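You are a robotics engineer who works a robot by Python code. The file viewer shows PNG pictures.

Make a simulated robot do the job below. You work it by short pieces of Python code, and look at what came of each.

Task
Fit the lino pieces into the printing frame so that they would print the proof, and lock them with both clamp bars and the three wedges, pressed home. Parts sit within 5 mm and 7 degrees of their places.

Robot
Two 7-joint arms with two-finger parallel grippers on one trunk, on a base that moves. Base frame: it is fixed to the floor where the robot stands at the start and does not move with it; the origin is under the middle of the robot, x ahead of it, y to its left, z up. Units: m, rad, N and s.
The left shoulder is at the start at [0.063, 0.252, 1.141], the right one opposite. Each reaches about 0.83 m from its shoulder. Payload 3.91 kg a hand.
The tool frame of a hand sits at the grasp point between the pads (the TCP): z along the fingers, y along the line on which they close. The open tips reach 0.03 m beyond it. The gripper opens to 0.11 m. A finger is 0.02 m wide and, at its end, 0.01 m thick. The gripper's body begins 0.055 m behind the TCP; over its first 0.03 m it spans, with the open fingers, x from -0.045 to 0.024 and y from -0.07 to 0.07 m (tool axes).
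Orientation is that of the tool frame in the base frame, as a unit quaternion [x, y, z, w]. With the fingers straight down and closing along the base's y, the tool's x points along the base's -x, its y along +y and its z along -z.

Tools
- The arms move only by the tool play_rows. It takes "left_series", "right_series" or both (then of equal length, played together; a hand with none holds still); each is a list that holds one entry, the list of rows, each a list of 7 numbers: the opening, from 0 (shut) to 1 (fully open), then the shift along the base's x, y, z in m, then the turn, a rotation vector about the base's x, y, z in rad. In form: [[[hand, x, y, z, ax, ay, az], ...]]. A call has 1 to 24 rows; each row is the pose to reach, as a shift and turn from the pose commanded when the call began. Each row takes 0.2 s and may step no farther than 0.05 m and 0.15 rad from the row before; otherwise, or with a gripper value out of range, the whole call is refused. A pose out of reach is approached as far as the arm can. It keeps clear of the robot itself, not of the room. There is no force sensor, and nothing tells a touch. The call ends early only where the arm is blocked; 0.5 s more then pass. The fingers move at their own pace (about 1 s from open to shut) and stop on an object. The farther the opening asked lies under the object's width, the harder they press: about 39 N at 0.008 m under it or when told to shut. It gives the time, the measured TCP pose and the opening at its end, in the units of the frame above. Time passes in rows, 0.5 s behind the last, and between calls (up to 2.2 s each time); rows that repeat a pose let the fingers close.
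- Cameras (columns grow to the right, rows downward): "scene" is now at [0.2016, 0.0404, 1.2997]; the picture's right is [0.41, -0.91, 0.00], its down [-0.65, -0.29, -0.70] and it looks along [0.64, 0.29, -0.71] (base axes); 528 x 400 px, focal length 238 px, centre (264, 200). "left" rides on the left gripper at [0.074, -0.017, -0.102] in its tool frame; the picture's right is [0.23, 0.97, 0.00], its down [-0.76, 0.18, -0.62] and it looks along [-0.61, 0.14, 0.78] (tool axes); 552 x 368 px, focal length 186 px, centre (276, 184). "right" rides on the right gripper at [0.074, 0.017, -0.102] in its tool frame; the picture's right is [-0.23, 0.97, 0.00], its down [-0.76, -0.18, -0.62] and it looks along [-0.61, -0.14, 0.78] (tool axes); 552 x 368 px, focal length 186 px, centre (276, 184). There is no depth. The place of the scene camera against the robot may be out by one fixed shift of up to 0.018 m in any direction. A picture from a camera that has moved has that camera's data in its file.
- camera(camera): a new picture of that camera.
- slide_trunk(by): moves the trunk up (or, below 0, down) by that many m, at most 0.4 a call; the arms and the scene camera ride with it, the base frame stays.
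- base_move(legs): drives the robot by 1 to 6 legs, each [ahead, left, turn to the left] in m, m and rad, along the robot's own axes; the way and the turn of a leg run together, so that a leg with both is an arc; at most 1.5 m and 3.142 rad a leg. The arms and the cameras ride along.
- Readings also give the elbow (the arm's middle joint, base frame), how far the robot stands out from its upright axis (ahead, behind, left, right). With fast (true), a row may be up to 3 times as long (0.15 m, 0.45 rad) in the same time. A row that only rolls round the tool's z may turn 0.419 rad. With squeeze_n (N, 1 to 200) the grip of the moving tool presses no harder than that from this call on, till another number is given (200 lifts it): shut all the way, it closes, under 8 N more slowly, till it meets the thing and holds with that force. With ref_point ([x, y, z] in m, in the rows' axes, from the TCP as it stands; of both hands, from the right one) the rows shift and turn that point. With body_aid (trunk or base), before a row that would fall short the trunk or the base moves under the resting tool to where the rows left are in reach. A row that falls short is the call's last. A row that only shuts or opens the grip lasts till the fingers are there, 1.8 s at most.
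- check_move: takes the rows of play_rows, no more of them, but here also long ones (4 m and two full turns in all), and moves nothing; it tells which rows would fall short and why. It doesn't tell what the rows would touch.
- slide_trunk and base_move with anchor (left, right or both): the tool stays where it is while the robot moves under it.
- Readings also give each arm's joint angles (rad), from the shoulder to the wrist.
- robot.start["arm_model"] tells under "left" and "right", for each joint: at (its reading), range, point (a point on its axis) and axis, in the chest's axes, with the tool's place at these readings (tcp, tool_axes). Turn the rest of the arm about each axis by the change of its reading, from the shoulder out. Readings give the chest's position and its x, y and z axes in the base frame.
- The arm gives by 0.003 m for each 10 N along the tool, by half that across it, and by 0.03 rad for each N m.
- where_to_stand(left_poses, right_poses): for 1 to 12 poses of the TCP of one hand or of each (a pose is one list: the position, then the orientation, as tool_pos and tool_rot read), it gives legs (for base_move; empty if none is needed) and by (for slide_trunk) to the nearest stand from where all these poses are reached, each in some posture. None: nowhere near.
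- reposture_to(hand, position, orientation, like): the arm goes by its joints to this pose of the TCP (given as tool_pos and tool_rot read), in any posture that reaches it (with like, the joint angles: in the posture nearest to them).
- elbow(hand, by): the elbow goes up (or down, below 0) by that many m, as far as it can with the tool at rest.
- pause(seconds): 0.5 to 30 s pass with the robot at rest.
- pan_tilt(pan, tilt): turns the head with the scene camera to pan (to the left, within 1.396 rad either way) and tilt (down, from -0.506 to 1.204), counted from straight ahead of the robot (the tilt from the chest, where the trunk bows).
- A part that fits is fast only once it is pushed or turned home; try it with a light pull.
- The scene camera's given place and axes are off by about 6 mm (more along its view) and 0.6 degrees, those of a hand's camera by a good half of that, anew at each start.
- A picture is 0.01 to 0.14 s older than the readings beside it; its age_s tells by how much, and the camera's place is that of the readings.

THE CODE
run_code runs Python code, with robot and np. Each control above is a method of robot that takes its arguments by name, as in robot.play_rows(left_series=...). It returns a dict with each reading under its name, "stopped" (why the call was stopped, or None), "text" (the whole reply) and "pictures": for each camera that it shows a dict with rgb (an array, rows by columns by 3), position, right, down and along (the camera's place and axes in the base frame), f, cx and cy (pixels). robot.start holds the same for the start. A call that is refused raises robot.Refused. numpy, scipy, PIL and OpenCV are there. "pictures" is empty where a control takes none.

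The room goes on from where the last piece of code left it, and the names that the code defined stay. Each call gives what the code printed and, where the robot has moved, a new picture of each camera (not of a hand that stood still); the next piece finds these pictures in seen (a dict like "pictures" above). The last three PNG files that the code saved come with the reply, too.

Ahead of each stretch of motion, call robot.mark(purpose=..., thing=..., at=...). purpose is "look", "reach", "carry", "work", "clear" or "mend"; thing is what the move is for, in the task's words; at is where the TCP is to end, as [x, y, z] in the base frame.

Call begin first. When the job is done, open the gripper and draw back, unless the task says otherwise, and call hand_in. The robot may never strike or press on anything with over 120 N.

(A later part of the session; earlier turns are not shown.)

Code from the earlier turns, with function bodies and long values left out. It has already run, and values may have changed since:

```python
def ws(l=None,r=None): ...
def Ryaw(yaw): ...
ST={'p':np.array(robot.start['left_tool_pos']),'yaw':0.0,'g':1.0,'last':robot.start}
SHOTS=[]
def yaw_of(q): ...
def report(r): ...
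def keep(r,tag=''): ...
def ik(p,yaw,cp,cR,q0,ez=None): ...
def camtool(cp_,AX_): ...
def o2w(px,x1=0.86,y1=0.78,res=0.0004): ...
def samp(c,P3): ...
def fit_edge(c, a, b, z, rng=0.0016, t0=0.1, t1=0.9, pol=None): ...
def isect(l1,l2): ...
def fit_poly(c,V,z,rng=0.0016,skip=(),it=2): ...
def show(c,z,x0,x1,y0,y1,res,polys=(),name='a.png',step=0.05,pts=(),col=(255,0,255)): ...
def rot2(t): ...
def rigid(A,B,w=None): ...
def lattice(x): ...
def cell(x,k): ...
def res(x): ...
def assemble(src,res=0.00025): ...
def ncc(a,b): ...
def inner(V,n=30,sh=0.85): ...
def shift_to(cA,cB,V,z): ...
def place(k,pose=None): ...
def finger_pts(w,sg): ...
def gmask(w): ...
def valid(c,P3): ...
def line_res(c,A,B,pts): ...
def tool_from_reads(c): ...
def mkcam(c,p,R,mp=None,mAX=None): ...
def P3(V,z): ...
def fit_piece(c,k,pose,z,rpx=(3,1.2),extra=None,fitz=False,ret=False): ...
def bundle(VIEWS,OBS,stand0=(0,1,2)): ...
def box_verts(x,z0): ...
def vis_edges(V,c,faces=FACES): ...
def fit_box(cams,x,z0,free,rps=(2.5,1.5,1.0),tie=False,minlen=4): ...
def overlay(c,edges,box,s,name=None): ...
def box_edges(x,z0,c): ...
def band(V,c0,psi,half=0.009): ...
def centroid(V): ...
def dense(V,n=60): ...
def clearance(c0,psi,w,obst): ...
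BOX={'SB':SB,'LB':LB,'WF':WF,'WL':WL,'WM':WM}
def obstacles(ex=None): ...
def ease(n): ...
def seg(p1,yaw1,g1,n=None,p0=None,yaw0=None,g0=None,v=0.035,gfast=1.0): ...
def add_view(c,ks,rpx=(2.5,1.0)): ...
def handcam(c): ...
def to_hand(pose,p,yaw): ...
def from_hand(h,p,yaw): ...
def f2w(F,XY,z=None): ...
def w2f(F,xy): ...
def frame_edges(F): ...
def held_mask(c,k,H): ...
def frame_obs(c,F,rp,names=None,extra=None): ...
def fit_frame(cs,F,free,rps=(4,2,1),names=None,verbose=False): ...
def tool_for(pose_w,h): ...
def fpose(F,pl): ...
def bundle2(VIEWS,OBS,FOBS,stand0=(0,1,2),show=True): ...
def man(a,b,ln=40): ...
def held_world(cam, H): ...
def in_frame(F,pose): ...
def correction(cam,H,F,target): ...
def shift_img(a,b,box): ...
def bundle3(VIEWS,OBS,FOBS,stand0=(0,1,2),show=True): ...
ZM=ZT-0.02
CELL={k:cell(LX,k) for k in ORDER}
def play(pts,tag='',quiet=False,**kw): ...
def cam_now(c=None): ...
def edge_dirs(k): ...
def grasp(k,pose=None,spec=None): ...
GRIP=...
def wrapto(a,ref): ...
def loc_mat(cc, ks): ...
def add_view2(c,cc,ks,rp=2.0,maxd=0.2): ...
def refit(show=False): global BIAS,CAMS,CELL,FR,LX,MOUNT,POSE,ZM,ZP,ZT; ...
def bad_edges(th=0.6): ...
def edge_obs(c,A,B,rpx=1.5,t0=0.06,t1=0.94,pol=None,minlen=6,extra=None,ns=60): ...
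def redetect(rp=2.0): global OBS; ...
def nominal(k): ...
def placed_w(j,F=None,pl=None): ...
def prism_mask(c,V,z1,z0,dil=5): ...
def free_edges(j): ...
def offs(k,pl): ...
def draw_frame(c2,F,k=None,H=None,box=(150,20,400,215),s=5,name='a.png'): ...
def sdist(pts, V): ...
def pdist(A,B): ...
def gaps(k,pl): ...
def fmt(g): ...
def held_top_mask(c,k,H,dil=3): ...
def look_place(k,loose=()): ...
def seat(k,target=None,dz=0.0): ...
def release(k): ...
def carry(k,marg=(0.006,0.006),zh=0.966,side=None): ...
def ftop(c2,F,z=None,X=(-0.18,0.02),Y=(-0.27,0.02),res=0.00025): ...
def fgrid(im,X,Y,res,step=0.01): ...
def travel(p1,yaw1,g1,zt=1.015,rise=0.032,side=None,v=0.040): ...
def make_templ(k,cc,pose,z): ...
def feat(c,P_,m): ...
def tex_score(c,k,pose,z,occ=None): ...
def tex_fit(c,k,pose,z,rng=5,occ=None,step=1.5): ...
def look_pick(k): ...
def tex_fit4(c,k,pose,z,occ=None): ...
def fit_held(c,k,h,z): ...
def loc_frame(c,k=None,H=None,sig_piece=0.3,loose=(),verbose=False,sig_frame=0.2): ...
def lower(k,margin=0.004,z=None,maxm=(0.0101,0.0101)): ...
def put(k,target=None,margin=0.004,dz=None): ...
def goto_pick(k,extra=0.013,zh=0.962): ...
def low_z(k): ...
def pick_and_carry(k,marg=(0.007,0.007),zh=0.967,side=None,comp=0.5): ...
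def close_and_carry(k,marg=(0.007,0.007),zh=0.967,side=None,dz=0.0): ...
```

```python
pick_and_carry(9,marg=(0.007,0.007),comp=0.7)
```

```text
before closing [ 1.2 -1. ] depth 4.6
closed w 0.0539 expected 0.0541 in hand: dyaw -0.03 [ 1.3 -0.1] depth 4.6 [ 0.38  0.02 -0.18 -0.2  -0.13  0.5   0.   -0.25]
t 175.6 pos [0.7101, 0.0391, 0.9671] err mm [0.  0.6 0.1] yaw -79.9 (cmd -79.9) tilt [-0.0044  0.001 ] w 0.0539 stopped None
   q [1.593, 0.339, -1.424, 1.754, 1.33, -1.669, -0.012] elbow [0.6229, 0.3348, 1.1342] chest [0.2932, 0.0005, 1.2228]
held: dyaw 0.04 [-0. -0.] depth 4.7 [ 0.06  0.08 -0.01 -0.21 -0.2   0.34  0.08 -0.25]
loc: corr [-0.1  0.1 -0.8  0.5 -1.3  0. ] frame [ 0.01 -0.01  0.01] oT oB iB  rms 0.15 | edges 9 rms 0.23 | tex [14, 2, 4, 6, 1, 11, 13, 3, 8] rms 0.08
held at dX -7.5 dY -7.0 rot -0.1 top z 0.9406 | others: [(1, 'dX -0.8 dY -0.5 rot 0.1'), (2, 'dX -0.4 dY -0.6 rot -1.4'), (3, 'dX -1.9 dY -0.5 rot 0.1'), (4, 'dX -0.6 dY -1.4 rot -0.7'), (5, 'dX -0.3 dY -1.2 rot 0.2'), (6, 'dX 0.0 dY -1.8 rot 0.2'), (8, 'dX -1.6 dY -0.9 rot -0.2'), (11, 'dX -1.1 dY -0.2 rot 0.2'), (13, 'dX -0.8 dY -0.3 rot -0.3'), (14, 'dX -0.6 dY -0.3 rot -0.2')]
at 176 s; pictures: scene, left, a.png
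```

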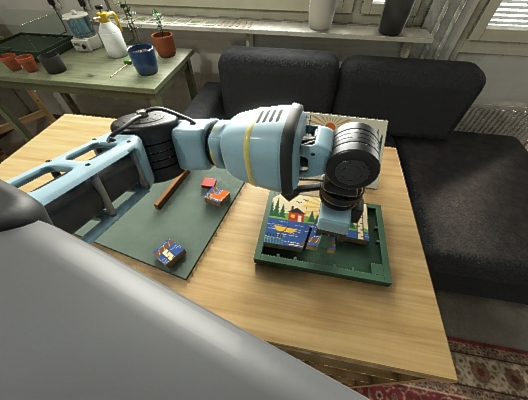

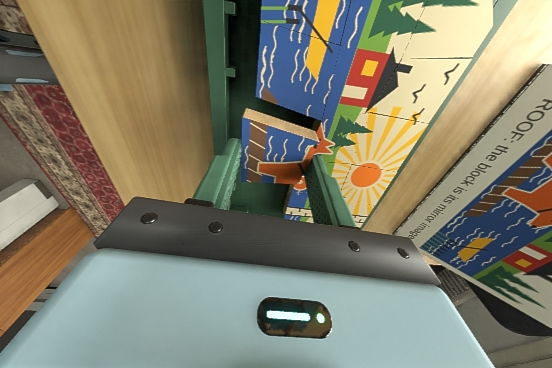

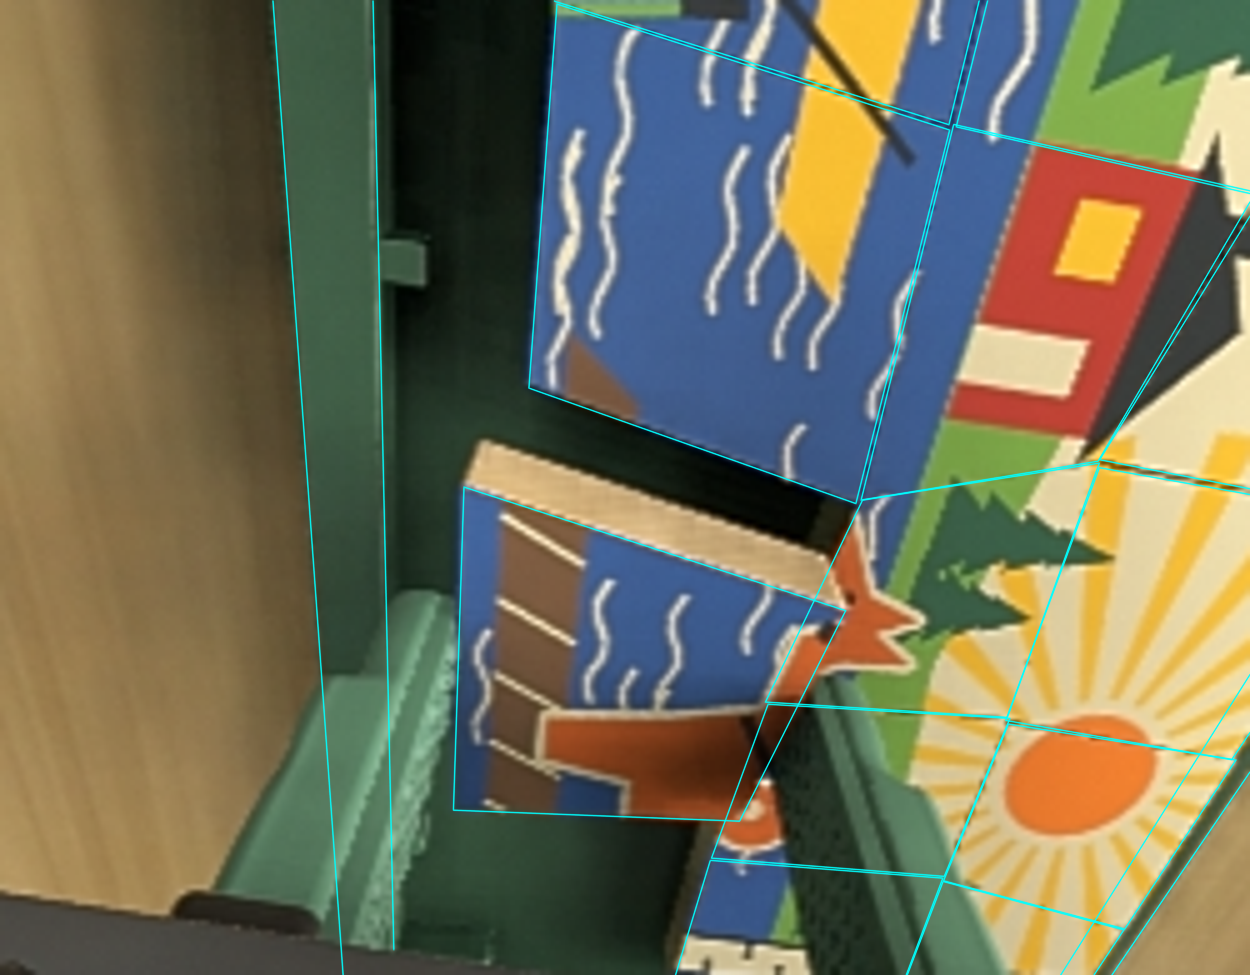

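```python
put(9,target=(0.0,np.array([-0.0008,-0.0010])))
```

```text
lower at dX -6.2 dY -5.2 rot 0.0 {11: 7.2, 13: 4.4, 10: 5.1, 8: 5.0}
t 176.9 pos [0.7114, 0.0419, 0.9429] err mm [ 0.4  0.7 -0. ] yaw -79.9 (cmd -79.9) tilt [-0.0044  0.001 ] w 0.0539 stopped None
   q [1.559, 0.347, -1.447, 1.742, 1.292, -1.634, -0.03] elbow [0.6183, 0.3372, 1.1234] chest [0.2932, 0.0004, 1.2228]
held: dyaw -0.01 [-0. -0.] depth 4.7 [ 0.02  0.65 -0.1  -0.31 -0.05  0.23  0.04 -0.39]
loc: corr [ 0.2  0.6 -0.3  1.  -2.   0.5] frame [-0.01 -0.03 -0.02] oT oB iB  rms 0.20 | edges 9 rms 0.24 | tex [14, 2, 4, 6, 1, 11, 13, 3, 8] rms 0.07
held at dX -5.6 dY -4.0 rot -0.1 top z 0.9181 | others: [(1, 'dX -0.7 dY -0.5 rot 0.1'), (2, 'dX -0.3 dY -0.6 rot -1.4'), (3, 'dX -1.9 dY -0.5 rot 0.1'), (4, 'dX -0.6 dY -1.4 rot -0.7'), (6, 'dX 0.1 dY -1.8 rot 0.1'), (8, 'dX -1.5 dY -0.9 rot -0.1'), (10, 'dX -0.4 dY -0.6 rot -0.0'), (11, 'dX -1.0 dY -0.2 rot 0.2'), (13, 'dX -0.8 dY -0.4 rot -0.4'), (14, 'dX -0.5 dY -0.3 rot -0.1')]
gaps {11: 5.9, 13: 4.0, 10: 4.6, 8: 3.7}
slide [3.9 4.1] 0.09 gaps there {11: 0.7, 13: -0.3, 10: 0.4, 8: -0.1}
held: dyaw -0.07 [0.1 0. ] depth 4.6 [ 0.17  0.05 -0.1  -0.18 -0.17  0.48  0.05 -0.31]
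loc: corr [ 0.1  1.  -0.1  0.7 -1.4  0.1] frame [-0.   -0.04  0.01] oT oB iB  rms 0.09 | edges 9 rms 0.20 | tex [14, 2, 4, 6, 1, 11, 13, 3, 8] rms 0.06
held at dX -1.3 dY -2.2 rot -0.1 top z 0.9186 | others: [(1, 'dX -0.7 dY -0.5 rot 0.2'), (2, 'dX -0.2 dY -0.6 rot -1.3'), (3, 'dX -1.9 dY -0.5 rot 0.1'), (4, 'dX -0.5 dY -1.4 rot -0.8'), (6, 'dX 0.1 dY -1.9 rot 0.1'), (8, 'dX -1.5 dY -1.0 rot -0.1'), (10, 'dX -0.4 dY -0.6 rot -0.0'), (11, 'dX -1.0 dY -0.3 rot 0.2'), (13, 'dX -0.7 dY -0.4 rot -0.5'), (14, 'dX -0.5 dY -0.3 rot -0.2')]
gaps {11: 2.0, 13: 0.1, 10: 0.6, 8: 1.2}
loc: corr [ 0.1  1.  -0.2  1.2 -2.1 -0.1] frame [-0.   -0.04  0.02] oT oB iB  rms 0.10 | edges 9 rms 0.19 | tex [14, 2, 4, 6, 1, 11, 13, 10, 3, 8, 9] rms 0.07
released [(1, 'dX -0.7 dY -0.5 rot 0.2'), (2, 'dX -0.2 dY -0.6 rot -1.3'), (3, 'dX -1.7 dY -0.5 rot 0.2'), (4, 'dX -0.4 dY -1.4 rot -0.7'), (6, 'dX 0.1 dY -1.9 rot 0.2'), (8, 'dX -1.5 dY -1.0 rot -0.0'), (9, 'dX -1.2 dY -1.6 rot -0.3'), (10, 'dX -0.3 dY -0.6 rot 0.0'), (11, 'dX -1.1 dY -0.3 rot 0.2'), (13, 'dX -0.7 dY -0.4 rot -0.4'), (14, 'dX -0.4 dY -0.3 rot -0.1')] top z 0.9115 [-0.09  0.46  0.11 -0.81  0.73 -0.15 -0.38  0.17] gaps {11: 1.5, 13: 0.2, 10: 0.7, 8: 0.4}
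at 178 s; pictures: scene, left, a.png, b.png
```

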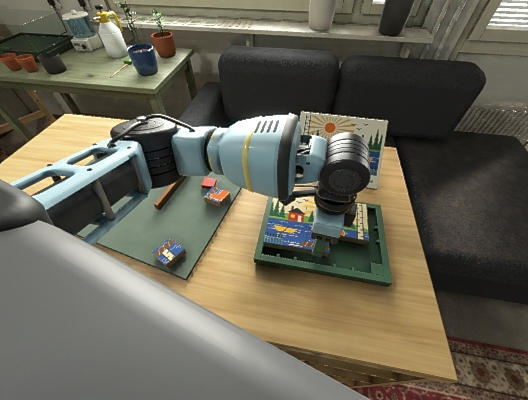

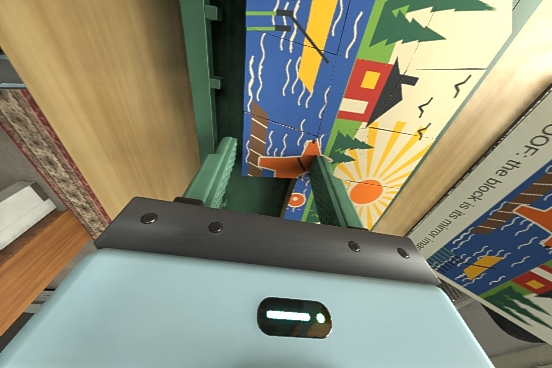

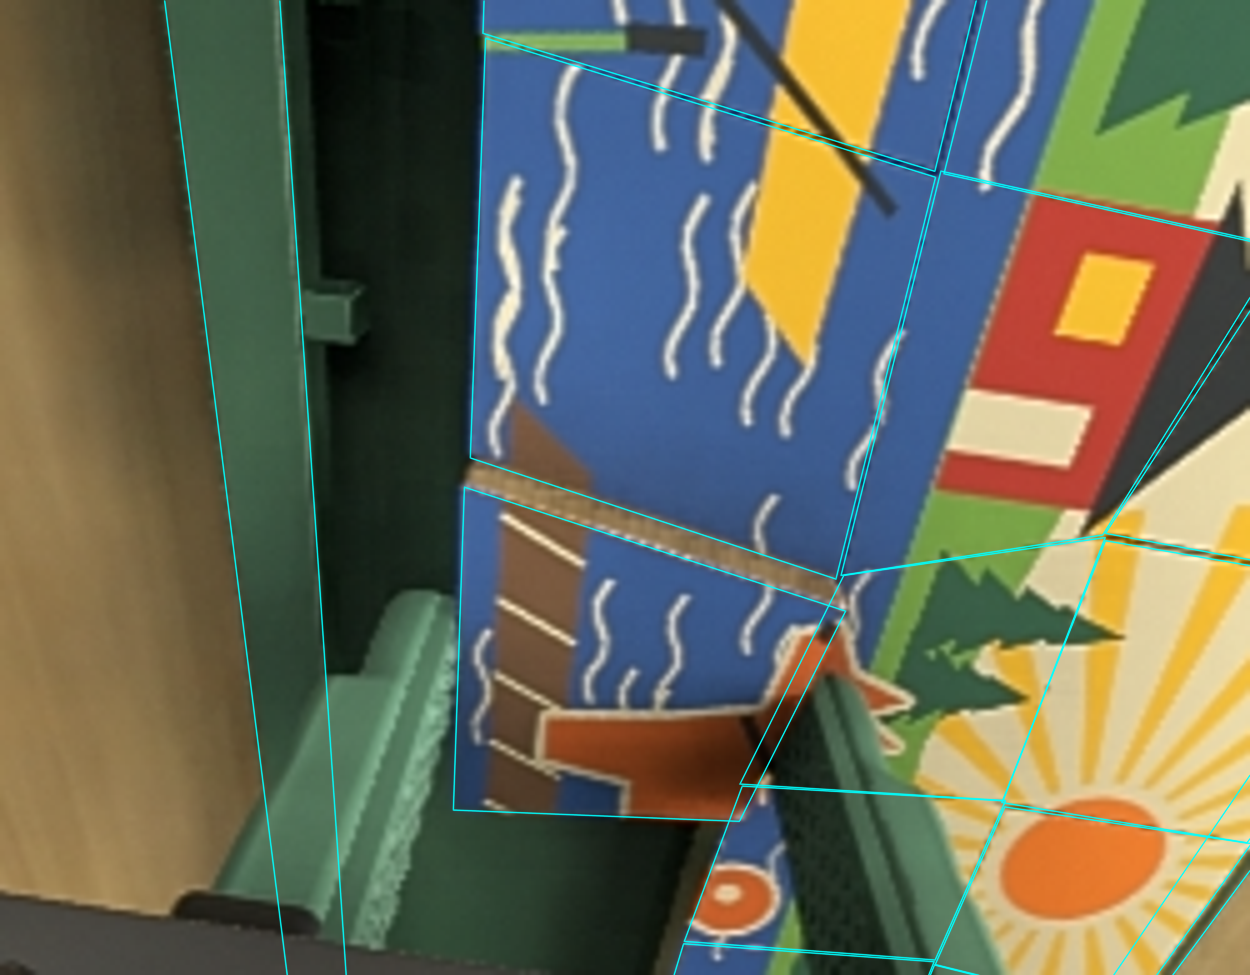

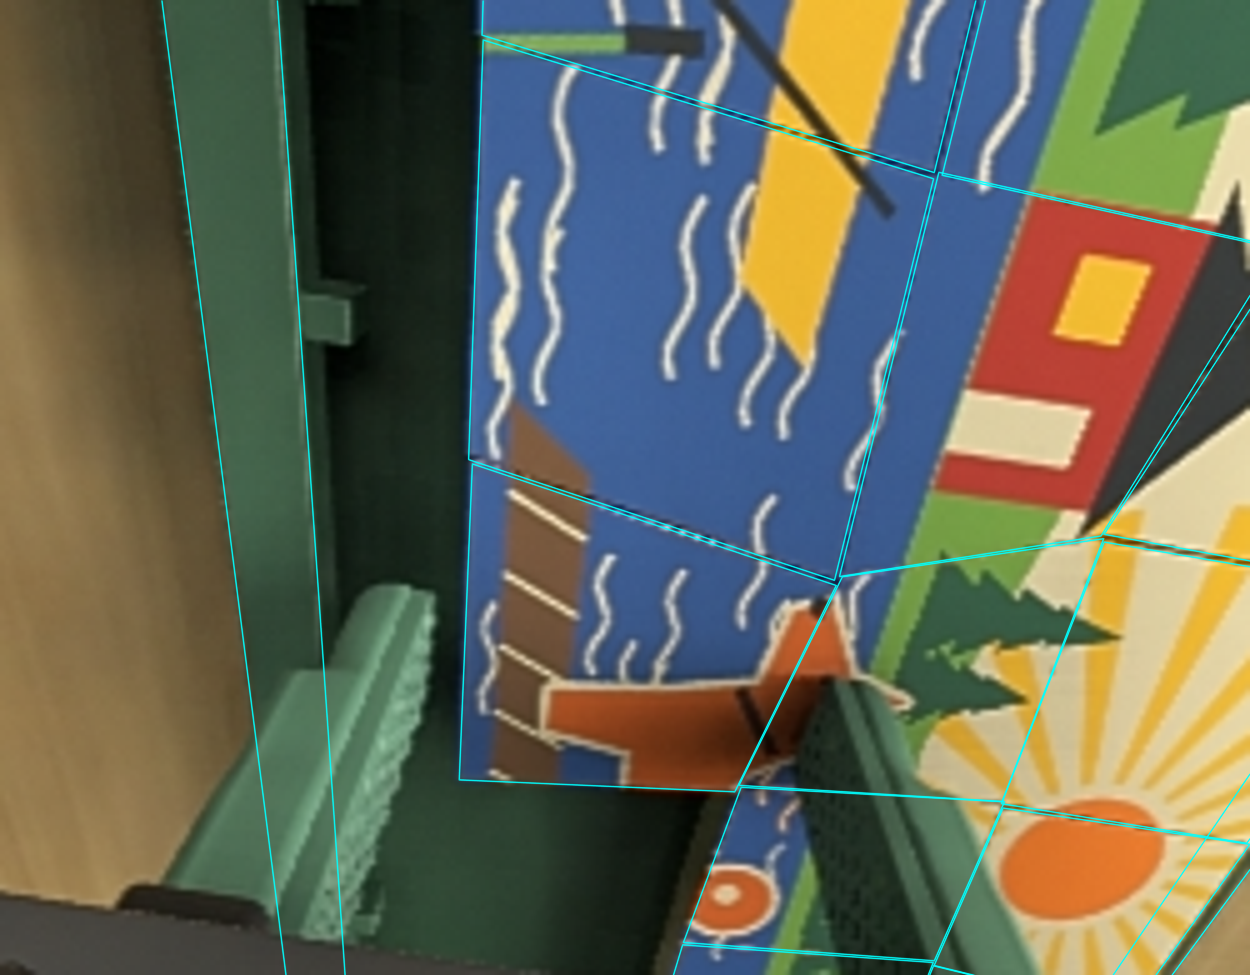

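```python
import inspect
goto_pick(7)
```

```text
opening extra 0.013
t 181.2 pos [0.729, 0.326, 0.9605] err mm [-0.8  3.6 -1.5] yaw -86.2 (cmd -86.6) tilt [-0.0028 -0.0001] w 0.0538 stopped None
   q [1.525, 1.044, -1.328, 1.868, 1.393, -1.571, -0.702] elbow [0.499, 0.5241, 1.1598] chest [0.2936, 0.0004, 1.2224]
view corr [ 0.  -1.5  0.3 -0.6 -0.4  0.7]
piece moved 0.19 [ 0.04 -0.28] [-0.72 -1.31 -0.07  0.16 -0.23 -0.24  0.27 -0.2 ]
clear [(52.9, 'WM'), (20.4, 'WM')] w 0.0407 corr [-0.4 -2.5]
at 181 s; pictures: scene, left, a.png
```

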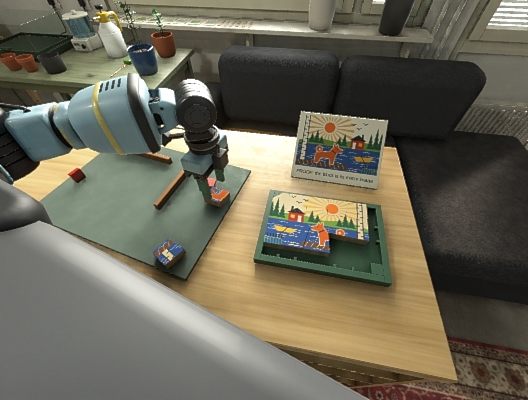

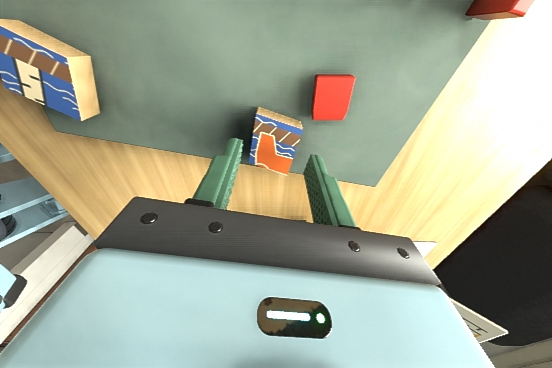

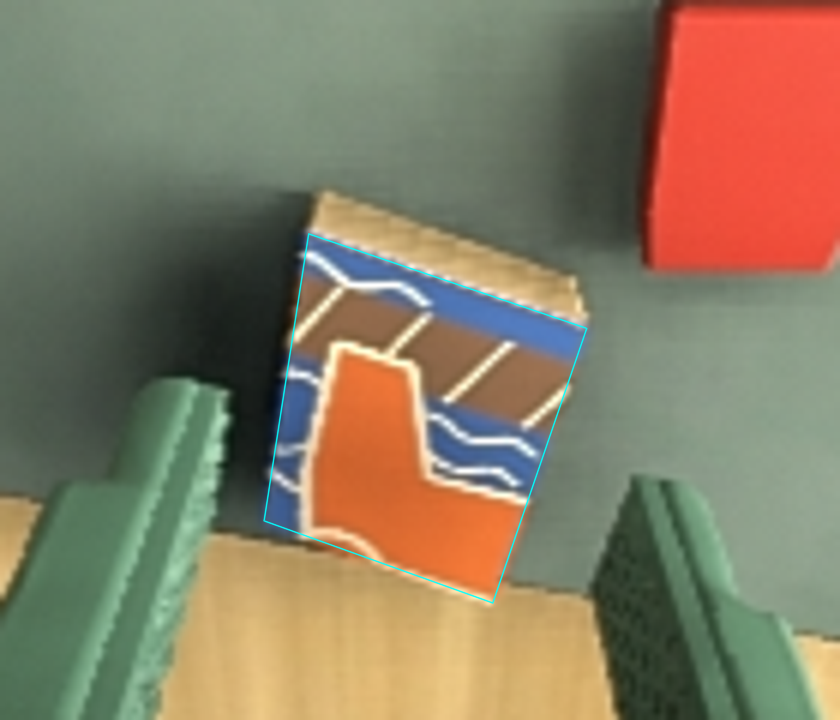

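```python
cw7=ST['pick']['cc']
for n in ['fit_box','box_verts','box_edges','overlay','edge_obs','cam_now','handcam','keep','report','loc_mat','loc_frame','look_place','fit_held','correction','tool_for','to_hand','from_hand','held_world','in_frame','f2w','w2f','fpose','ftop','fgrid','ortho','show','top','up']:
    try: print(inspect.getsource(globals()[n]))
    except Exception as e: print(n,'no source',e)
overlay(cw7,[],(300,62,370,132),12,'a.png')
```

```text
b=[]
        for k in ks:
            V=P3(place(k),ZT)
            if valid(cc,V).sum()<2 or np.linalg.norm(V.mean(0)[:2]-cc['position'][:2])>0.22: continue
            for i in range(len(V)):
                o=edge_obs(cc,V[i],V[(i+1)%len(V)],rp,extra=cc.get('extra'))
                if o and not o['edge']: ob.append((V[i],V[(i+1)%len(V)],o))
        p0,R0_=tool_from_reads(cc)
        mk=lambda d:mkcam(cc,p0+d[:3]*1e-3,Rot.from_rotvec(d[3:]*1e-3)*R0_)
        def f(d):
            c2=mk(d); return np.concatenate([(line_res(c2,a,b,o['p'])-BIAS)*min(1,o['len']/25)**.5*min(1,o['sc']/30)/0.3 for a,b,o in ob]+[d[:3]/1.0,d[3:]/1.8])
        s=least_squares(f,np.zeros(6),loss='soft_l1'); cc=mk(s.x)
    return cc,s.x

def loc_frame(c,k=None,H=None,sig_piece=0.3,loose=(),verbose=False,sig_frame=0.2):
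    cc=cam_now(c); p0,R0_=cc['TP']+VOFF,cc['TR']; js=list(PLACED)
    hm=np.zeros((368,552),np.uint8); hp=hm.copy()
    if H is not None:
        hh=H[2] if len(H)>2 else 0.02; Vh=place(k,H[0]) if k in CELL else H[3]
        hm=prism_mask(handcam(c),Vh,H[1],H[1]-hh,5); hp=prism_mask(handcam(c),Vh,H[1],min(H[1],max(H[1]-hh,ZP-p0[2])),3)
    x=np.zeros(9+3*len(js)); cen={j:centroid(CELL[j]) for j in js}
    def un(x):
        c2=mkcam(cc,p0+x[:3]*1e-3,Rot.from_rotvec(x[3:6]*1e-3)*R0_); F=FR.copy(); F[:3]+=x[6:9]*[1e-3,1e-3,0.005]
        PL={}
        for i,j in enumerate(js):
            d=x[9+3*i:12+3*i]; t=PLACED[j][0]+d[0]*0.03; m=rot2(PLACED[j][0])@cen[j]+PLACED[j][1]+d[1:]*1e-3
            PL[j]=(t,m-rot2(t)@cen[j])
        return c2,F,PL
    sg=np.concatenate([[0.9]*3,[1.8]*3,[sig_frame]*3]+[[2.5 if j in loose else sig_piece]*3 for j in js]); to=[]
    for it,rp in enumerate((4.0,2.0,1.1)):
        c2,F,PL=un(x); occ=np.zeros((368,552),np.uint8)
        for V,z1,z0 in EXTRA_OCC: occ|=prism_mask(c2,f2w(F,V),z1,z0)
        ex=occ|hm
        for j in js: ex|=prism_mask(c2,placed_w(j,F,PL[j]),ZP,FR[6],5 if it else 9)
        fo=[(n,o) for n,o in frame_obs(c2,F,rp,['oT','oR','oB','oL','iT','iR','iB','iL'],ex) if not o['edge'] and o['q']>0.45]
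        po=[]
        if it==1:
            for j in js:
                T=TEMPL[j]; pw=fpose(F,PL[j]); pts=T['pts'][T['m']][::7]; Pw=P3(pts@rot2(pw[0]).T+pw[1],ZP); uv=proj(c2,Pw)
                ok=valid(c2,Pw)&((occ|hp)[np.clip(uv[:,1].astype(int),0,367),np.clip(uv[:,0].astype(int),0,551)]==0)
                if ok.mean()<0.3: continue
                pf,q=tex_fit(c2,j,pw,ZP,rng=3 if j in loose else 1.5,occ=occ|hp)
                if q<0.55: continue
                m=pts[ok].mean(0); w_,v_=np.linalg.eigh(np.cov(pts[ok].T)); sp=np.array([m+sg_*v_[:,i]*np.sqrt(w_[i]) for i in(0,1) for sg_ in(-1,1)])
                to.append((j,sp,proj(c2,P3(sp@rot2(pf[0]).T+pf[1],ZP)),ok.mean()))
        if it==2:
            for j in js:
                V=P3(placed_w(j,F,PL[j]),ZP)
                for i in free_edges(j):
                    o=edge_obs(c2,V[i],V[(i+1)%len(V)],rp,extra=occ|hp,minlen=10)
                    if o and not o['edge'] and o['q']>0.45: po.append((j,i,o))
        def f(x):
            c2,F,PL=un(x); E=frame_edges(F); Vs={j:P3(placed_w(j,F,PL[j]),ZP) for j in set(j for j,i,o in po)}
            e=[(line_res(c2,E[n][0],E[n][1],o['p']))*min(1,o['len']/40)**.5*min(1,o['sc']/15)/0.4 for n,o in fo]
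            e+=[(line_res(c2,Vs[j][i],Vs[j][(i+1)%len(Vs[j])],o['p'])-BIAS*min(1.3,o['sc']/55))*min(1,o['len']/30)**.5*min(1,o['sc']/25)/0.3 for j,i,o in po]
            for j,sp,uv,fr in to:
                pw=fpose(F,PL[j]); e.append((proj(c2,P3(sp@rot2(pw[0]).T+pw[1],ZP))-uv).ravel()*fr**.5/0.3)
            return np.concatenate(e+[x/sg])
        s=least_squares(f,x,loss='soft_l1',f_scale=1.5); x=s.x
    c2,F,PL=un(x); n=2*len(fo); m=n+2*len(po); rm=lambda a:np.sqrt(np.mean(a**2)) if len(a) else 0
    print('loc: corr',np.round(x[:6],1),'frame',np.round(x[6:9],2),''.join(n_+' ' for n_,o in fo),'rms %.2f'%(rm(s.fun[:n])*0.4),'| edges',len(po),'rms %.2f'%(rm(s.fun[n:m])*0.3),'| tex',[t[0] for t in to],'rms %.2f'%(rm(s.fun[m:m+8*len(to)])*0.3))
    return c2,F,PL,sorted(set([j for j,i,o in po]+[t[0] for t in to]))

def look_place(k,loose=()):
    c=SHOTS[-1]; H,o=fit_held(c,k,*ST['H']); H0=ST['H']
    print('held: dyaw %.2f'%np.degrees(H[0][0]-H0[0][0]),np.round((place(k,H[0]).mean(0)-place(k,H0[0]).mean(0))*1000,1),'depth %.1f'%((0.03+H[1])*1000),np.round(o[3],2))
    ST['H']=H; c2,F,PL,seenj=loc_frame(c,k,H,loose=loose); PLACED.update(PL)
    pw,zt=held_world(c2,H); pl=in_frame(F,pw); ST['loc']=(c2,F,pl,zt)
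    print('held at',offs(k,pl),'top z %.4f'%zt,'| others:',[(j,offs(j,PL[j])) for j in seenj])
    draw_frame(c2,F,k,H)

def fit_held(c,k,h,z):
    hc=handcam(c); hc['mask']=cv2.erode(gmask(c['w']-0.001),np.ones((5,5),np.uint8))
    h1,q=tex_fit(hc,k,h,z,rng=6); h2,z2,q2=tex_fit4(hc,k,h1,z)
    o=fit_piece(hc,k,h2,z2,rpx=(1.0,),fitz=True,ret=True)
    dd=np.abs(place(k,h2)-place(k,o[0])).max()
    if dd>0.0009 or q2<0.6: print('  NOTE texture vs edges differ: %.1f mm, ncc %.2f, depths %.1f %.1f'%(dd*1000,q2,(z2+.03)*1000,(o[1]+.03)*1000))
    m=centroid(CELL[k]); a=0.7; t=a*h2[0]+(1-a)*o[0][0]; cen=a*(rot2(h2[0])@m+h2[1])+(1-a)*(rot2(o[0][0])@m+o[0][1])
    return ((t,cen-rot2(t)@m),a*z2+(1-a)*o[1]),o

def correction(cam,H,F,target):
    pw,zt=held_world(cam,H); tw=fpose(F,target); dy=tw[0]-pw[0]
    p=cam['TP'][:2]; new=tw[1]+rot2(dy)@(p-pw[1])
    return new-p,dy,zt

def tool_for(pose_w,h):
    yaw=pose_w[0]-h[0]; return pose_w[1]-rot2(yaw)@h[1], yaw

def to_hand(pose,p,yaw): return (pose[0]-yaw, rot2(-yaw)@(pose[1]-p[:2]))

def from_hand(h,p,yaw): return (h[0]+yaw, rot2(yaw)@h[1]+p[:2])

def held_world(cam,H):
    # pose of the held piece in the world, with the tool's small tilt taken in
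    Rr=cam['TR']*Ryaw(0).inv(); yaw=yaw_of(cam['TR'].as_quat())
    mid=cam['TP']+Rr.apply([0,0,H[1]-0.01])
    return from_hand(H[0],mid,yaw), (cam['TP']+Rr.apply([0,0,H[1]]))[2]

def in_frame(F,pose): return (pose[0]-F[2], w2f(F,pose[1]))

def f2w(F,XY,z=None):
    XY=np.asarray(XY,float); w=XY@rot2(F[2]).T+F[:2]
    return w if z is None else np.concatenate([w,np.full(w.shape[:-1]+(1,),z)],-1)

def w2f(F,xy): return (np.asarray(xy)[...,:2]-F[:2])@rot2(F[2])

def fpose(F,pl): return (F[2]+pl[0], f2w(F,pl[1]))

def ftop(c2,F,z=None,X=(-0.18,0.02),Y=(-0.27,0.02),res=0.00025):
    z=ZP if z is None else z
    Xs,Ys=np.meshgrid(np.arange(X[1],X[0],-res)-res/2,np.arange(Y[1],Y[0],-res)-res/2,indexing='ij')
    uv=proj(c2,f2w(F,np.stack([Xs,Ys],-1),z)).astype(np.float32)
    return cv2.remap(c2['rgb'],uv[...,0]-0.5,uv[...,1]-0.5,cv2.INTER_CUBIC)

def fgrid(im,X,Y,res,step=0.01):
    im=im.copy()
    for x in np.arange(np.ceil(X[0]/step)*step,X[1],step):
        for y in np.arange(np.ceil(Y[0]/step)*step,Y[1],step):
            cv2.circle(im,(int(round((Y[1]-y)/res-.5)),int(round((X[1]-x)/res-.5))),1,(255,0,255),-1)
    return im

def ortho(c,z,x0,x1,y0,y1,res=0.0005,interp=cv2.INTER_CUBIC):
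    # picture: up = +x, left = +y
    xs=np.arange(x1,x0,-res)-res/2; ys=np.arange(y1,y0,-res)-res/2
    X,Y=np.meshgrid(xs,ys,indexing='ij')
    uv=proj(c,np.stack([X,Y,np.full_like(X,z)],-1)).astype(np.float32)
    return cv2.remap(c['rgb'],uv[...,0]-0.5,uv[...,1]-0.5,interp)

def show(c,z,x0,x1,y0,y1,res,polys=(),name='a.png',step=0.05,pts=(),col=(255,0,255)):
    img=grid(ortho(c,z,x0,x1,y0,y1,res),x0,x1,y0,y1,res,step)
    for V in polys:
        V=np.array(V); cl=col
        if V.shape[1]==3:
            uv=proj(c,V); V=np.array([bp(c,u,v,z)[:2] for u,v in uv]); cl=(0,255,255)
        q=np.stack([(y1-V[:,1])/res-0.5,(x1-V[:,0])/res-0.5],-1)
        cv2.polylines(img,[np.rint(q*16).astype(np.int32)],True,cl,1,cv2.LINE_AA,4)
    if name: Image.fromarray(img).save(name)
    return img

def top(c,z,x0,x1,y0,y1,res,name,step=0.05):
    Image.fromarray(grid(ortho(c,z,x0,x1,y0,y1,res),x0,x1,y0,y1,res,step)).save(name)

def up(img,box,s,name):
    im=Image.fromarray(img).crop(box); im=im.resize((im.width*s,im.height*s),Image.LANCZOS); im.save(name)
at 181 s; pictures: a.png
```

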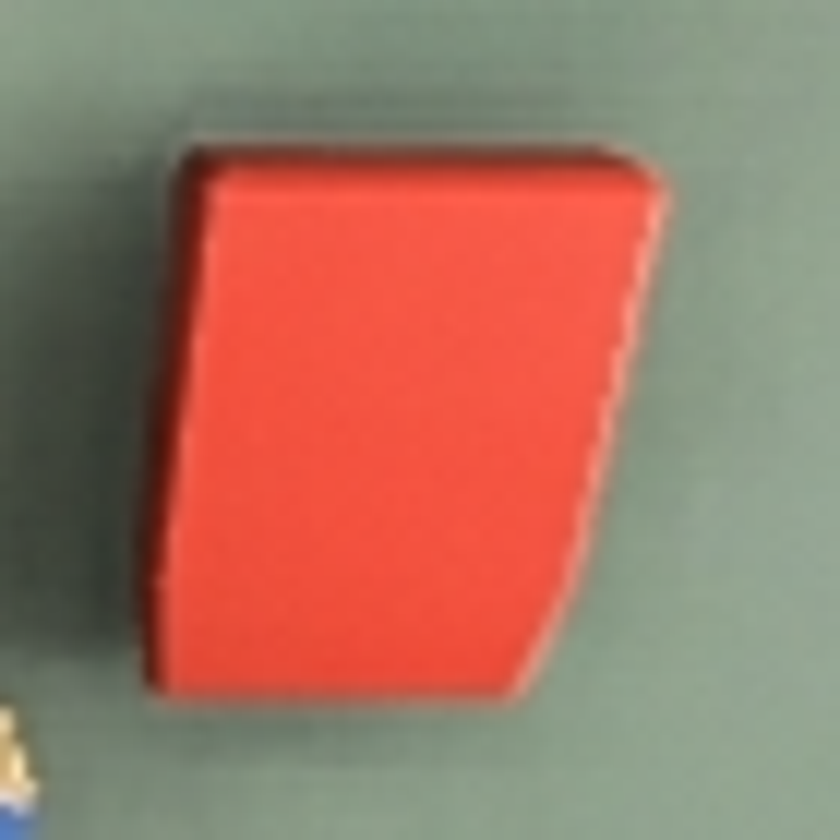

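```python
show(cw7,ZM+0.010,0.735,0.795,0.335,0.405,0.0001,name='a.png',step=0.01)
print(cw7['position'])
```

```text
[0.70877311 0.39808228 1.0630783 ]
at 181 s; pictures: a.png
```

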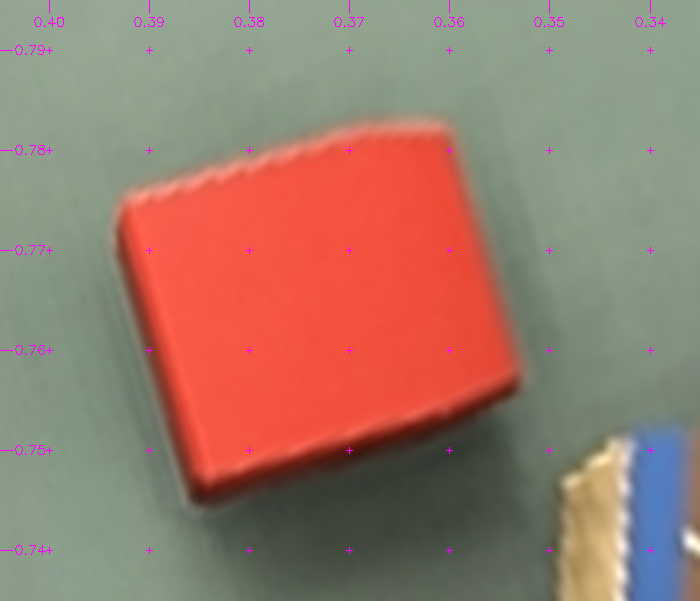

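```python
BOX['WM']=np.array([0.7655,0.3725,np.radians(15),0.030,0.034,0.034,0.0105,0])
pick_and_carry(7)
```

```text
before closing [-1.  1.] depth 4.1
closed w 0.0395 expected 0.0407 in hand: dyaw 0.11 [-0.6 -0. ] depth 4.0 [-1.06  0.63 -0.08  0.07  0.04 -0.05  0.22 -0.33]
t 187.6 pos [0.721, -0.0037, 0.965] err mm [ 1.5  0.7 -2. ] yaw 20.2 (cmd 20.6) tilt [0.0059 0.0011] w 0.0398 stopped None
   q [1.56, 0.202, -1.381, 1.618, 1.271, -1.707, 1.719] elbow [0.6295, 0.2921, 1.1239] chest [0.2931, 0.0005, 1.2231]
held: dyaw 0.00 [-0.1 -0. ] depth 4.4 [ 0.21  0.26 -0.29 -0.15  0.14  0.11 -0.33 -0.1 ]
loc: corr [ 0.5 -0.3 -0.7  0.8  0.6 -0.4] frame [-0.02  0.02 -0.01] oR oB oL iR iB iL  rms 0.41 | edges 6 rms 0.24 | tex [1, 10, 3, 8, 9] rms 0.07
held at dX -6.5 dY -7.5 rot -0.4 top z 0.9393 | others: [(1, 'dX -0.8 dY -0.3 rot 0.1'), (3, 'dX -1.7 dY -0.4 rot -0.0'), (5, 'dX -0.3 dY -0.9 rot -0.1'), (8, 'dX -1.5 dY -0.9 rot -0.1'), (9, 'dX -1.2 dY -1.4 rot -0.4'), (10, 'dX -0.3 dY -0.6 rot 0.0')]
at 188 s; pictures: scene, left, a.png
```

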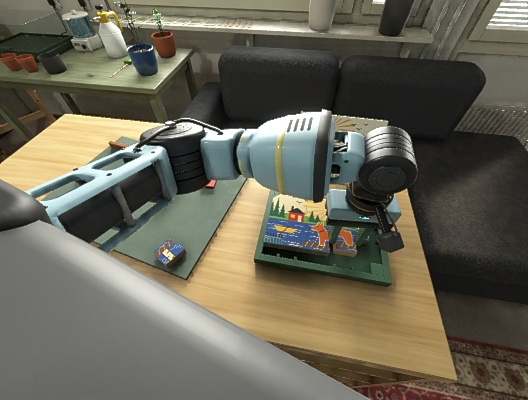

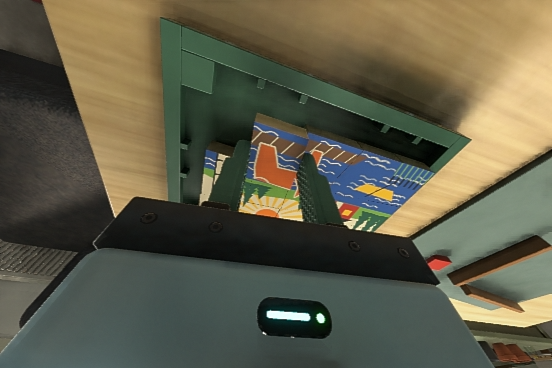

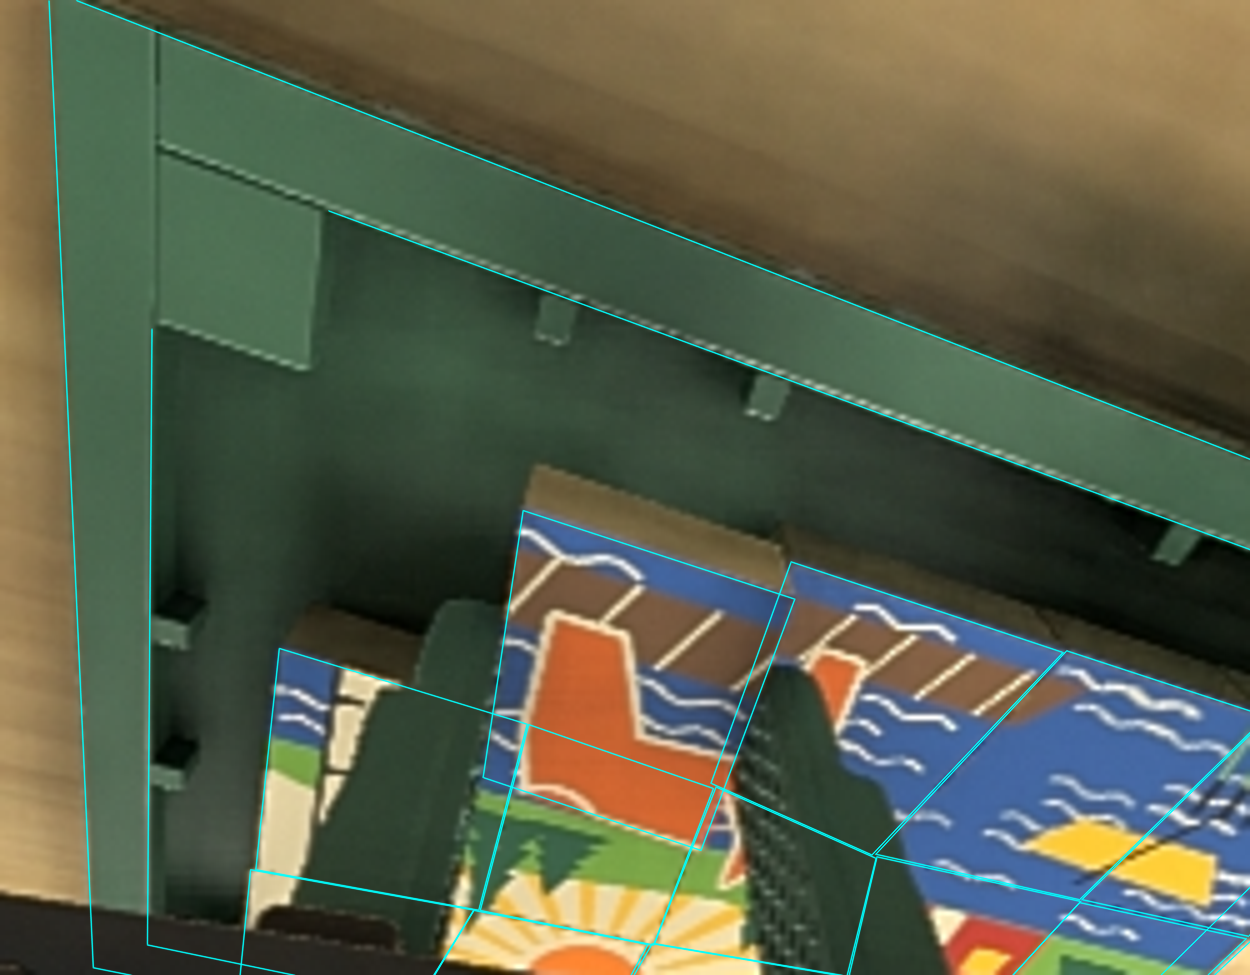

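```python
print(nominal(7), fmt(gaps(7,(0.0,np.array([-0.0007,-0.0012])))))
put(7,target=(0.0,np.array([-0.0007,-0.0014])))
```

```text
(0.0, array([-0.0012, -0.0016])) {13: 1.0, 10: 0.4, 5: 0.4, 9: -0.3}
lower at dX -5.2 dY -6.6 rot 0.0 {13: 7.7, 10: 4.4, 5: 4.5, 9: 4.7}
t 188.9 pos [0.7214, -0.0037, 0.9428] err mm [-0.3 -1.4 -0.1] yaw 20.5 (cmd 20.6) tilt [-0.0004  0.002 ] w 0.0398 stopped None
   q [1.524, 0.201, -1.4, 1.595, 1.237, -1.674, 1.705] elbow [0.6258, 0.2908, 1.1092] chest [0.2931, 0.0004, 1.2231]
  NOTE texture vs edges differ: 1.0 mm, ncc 0.96, depths 4.2 5.8
held: dyaw -0.06 [-0.3 -0. ] depth 4.7 [ 0.28  0.21 -0.57 -0.1   0.1   0.17 -0.19 -0.19]
loc: corr [ 0.5 -0.2 -0.8  1.3  0.7 -0. ] frame [-0.02  0.01 -0.02] oR oB oL iR iB iL  rms 0.28 | edges 6 rms 0.14 | tex [1, 10, 3, 8, 9] rms 0.09
held at dX -5.8 dY -7.9 rot -0.2 top z 0.9168 | others: [(1, 'dX -0.8 dY -0.2 rot 0.2'), (3, 'dX -1.6 dY -0.3 rot -0.0'), (5, 'dX -0.3 dY -0.9 rot -0.2'), (8, 'dX -1.5 dY -0.7 rot -0.2'), (9, 'dX -1.2 dY -1.4 rot -0.4'), (10, 'dX -0.2 dY -0.6 rot -0.1')]
gaps {13: 9.1, 10: 4.9, 5: 5.0, 9: 6.1}
slide [3.2 7.6] 0.18 gaps there {13: 1.2, 10: 0.4, 5: 0.4, 9: -0.0}
  NOTE texture vs edges differ: 1.0 mm, ncc 0.96, depths 4.2 5.5
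held: dyaw -0.05 [ 0. -0.] depth 4.6 [ 0.42  0.1  -0.73 -0.05  0.01  0.33 -0.07 -0.39]
loc: corr [ 0.5 -1.1 -0.5  1.3  0.5 -0.1] frame [-0.02  0.04 -0.03] oR oB oL iR iB iL  rms 0.27 | edges 7 rms 0.16 | tex [1, 10, 3, 8, 9] rms 0.10
held at dX -0.8 dY 0.0 rot -0.2 top z 0.9185 | others: [(1, 'dX -0.7 dY -0.3 rot 0.2'), (3, 'dX -1.6 dY -0.1 rot -0.1'), (5, 'dX -0.4 dY -0.8 rot -0.2'), (8, 'dX -1.4 dY -0.3 rot -0.1'), (9, 'dX -1.0 dY -0.1 rot -0.3'), (10, 'dX -0.0 dY -0.6 rot -0.1')]
gaps {13: -0.1, 10: 0.7, 5: 0.8, 9: -0.1}
loc: corr [ 0.5 -1.1 -0.4  0.8  0.7  0. ] frame [-0.02  0.04 -0.04] oR oB oL iR iB iL  rms 0.23 | edges 9 rms 0.20 | tex [1, 13, 10, 3, 8, 9, 7] rms 0.09
released [(1, 'dX -0.7 dY -0.3 rot 0.2'), (3, 'dX -1.6 dY -0.0 rot -0.2'), (5, 'dX -0.4 dY -0.7 rot -0.1'), (7, 'dX -0.9 dY -0.4 rot 0.2'), (8, 'dX -1.4 dY -0.2 rot -0.1'), (9, 'dX -1.1 dY -0.2 rot -0.4'), (10, 'dX 0.0 dY -0.6 rot -0.2'), (13, 'dX -0.6 dY -0.2 rot -0.4')] top z 0.9088 [-0.45  0.63 -0.12  0.08  0.09 -0.07  0.17 -0.29] gaps {13: 0.3, 10: 0.9, 5: 0.6, 9: 0.0}
at 190 s; pictures: scene, left, a.png, b.png
```

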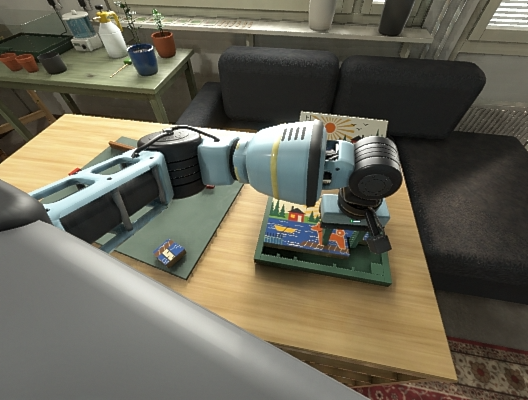

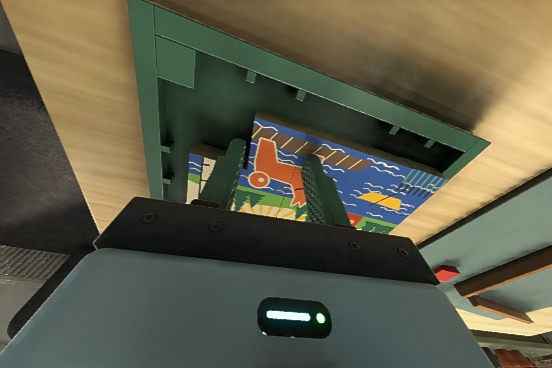

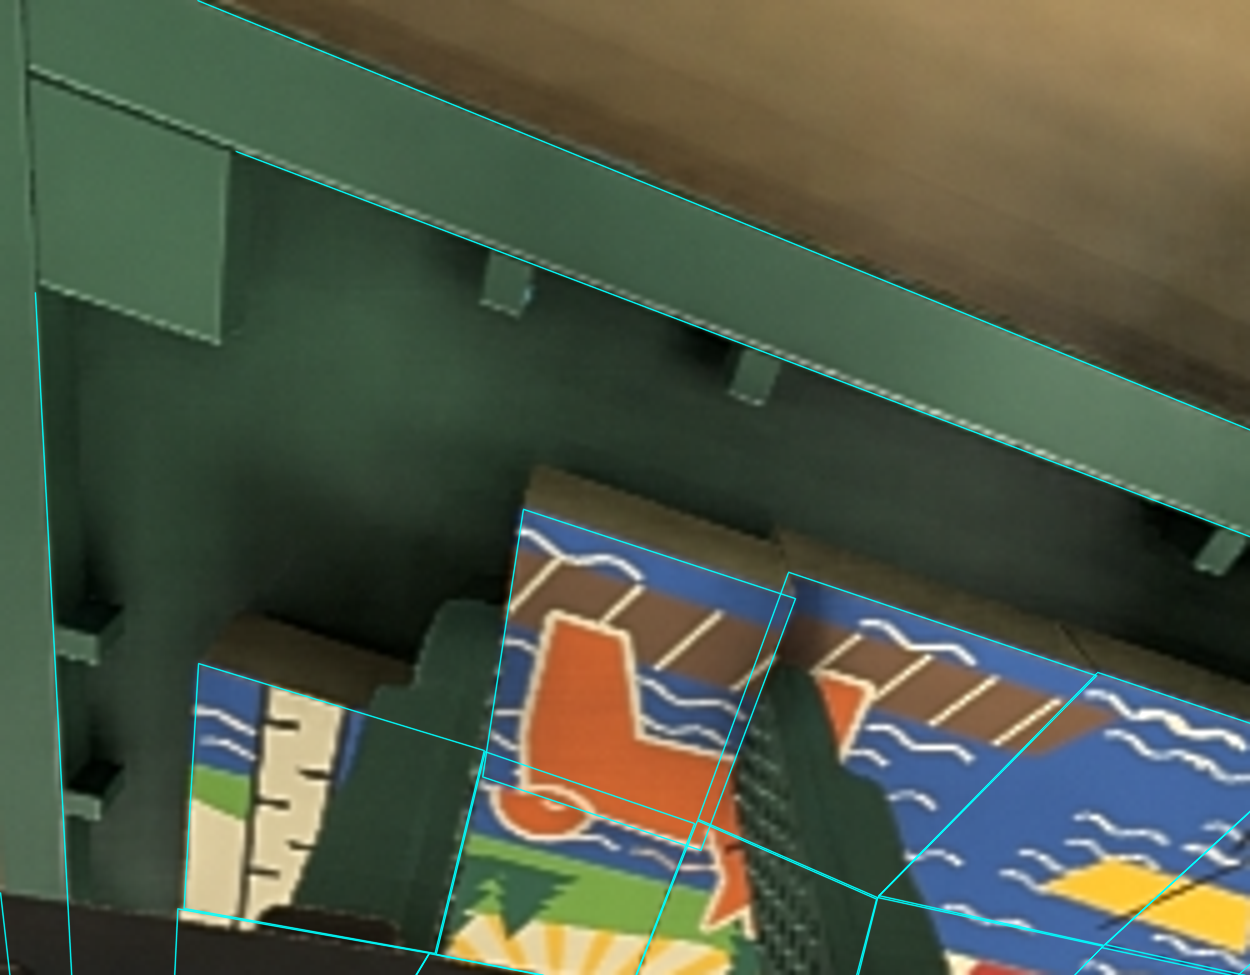

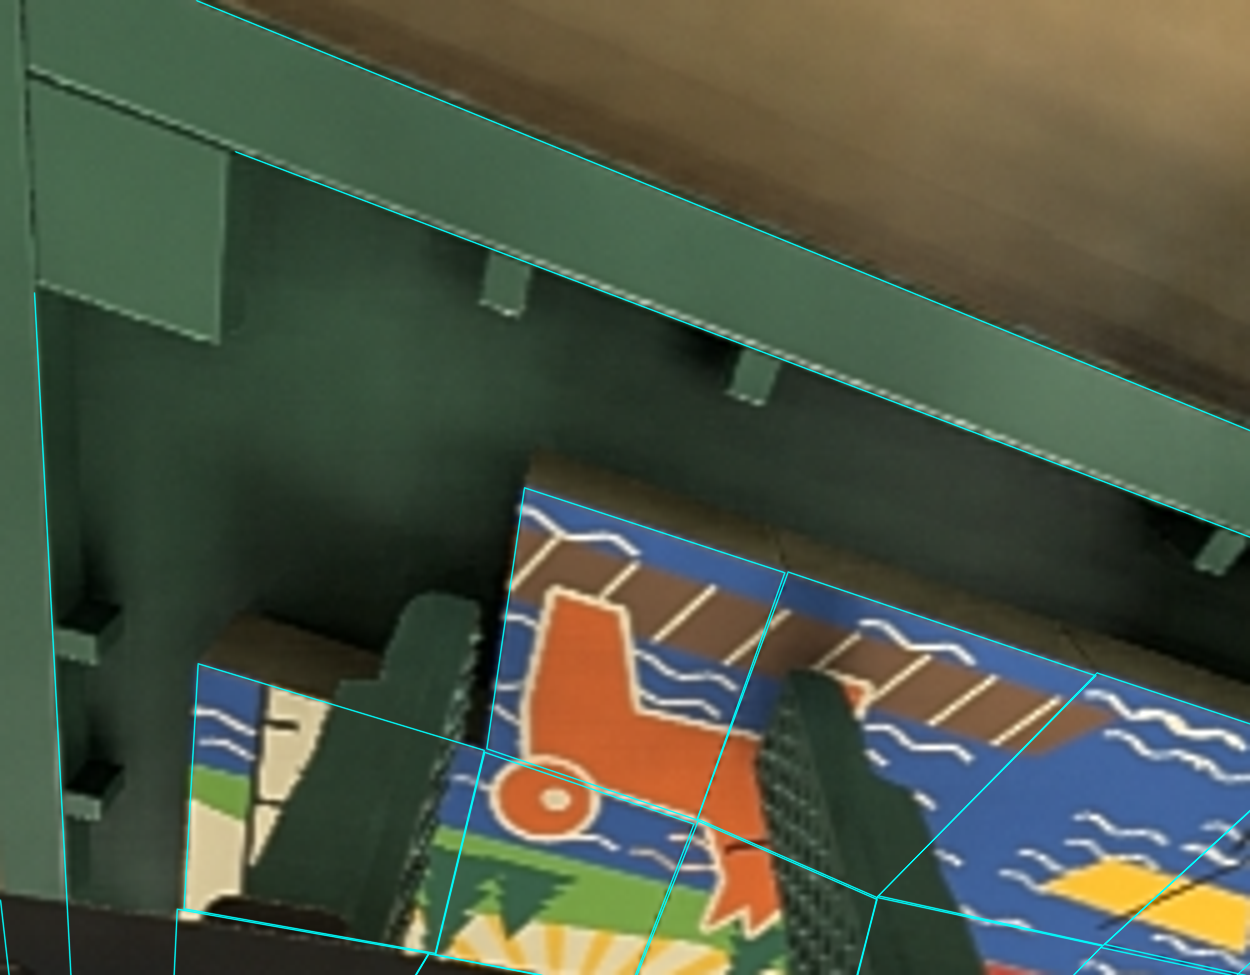

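```python
print(GRIP[15], CELL[15])
goto_pick(15)
```

```text
('LR', 0, 0) [[-0.10135436 -0.17825699]
 [-0.10312679 -0.22651109]
 [-0.1475247  -0.22651109]
 [-0.1475247  -0.1833181 ]]
opening extra 0.013
Traceback (most recent call last):
  File "code102", line 2, in <module>
    goto_pick(15)
    ~~~~~~~~~^^^^
  File "code71", line 8, in goto_pick
    play(travel([*g,zh],psi,(w+extra)/0.11),'hover%d'%k)
    ~~~~^^^^^^^^^^^^^^^^^^^^^^^^^^^^^^^^^^^^^^^^^^^^^^^^
  File "code45", line 13, in play
    if 'every row is in reach' not in t: raise RuntimeError(t)
                                         ^^^^^^^^^^^^^^^^^^^^^
RuntimeError: left hand would fall short: row 18 (row 18: joint 4 at its end (1 is at the shoulder); short by 0.02 m and 0.07 rad; another posture of the arm reaches the last pose; with body_aid the robot looks for a place from which the rows are in reach)
at 190 s; pictures: scene
```

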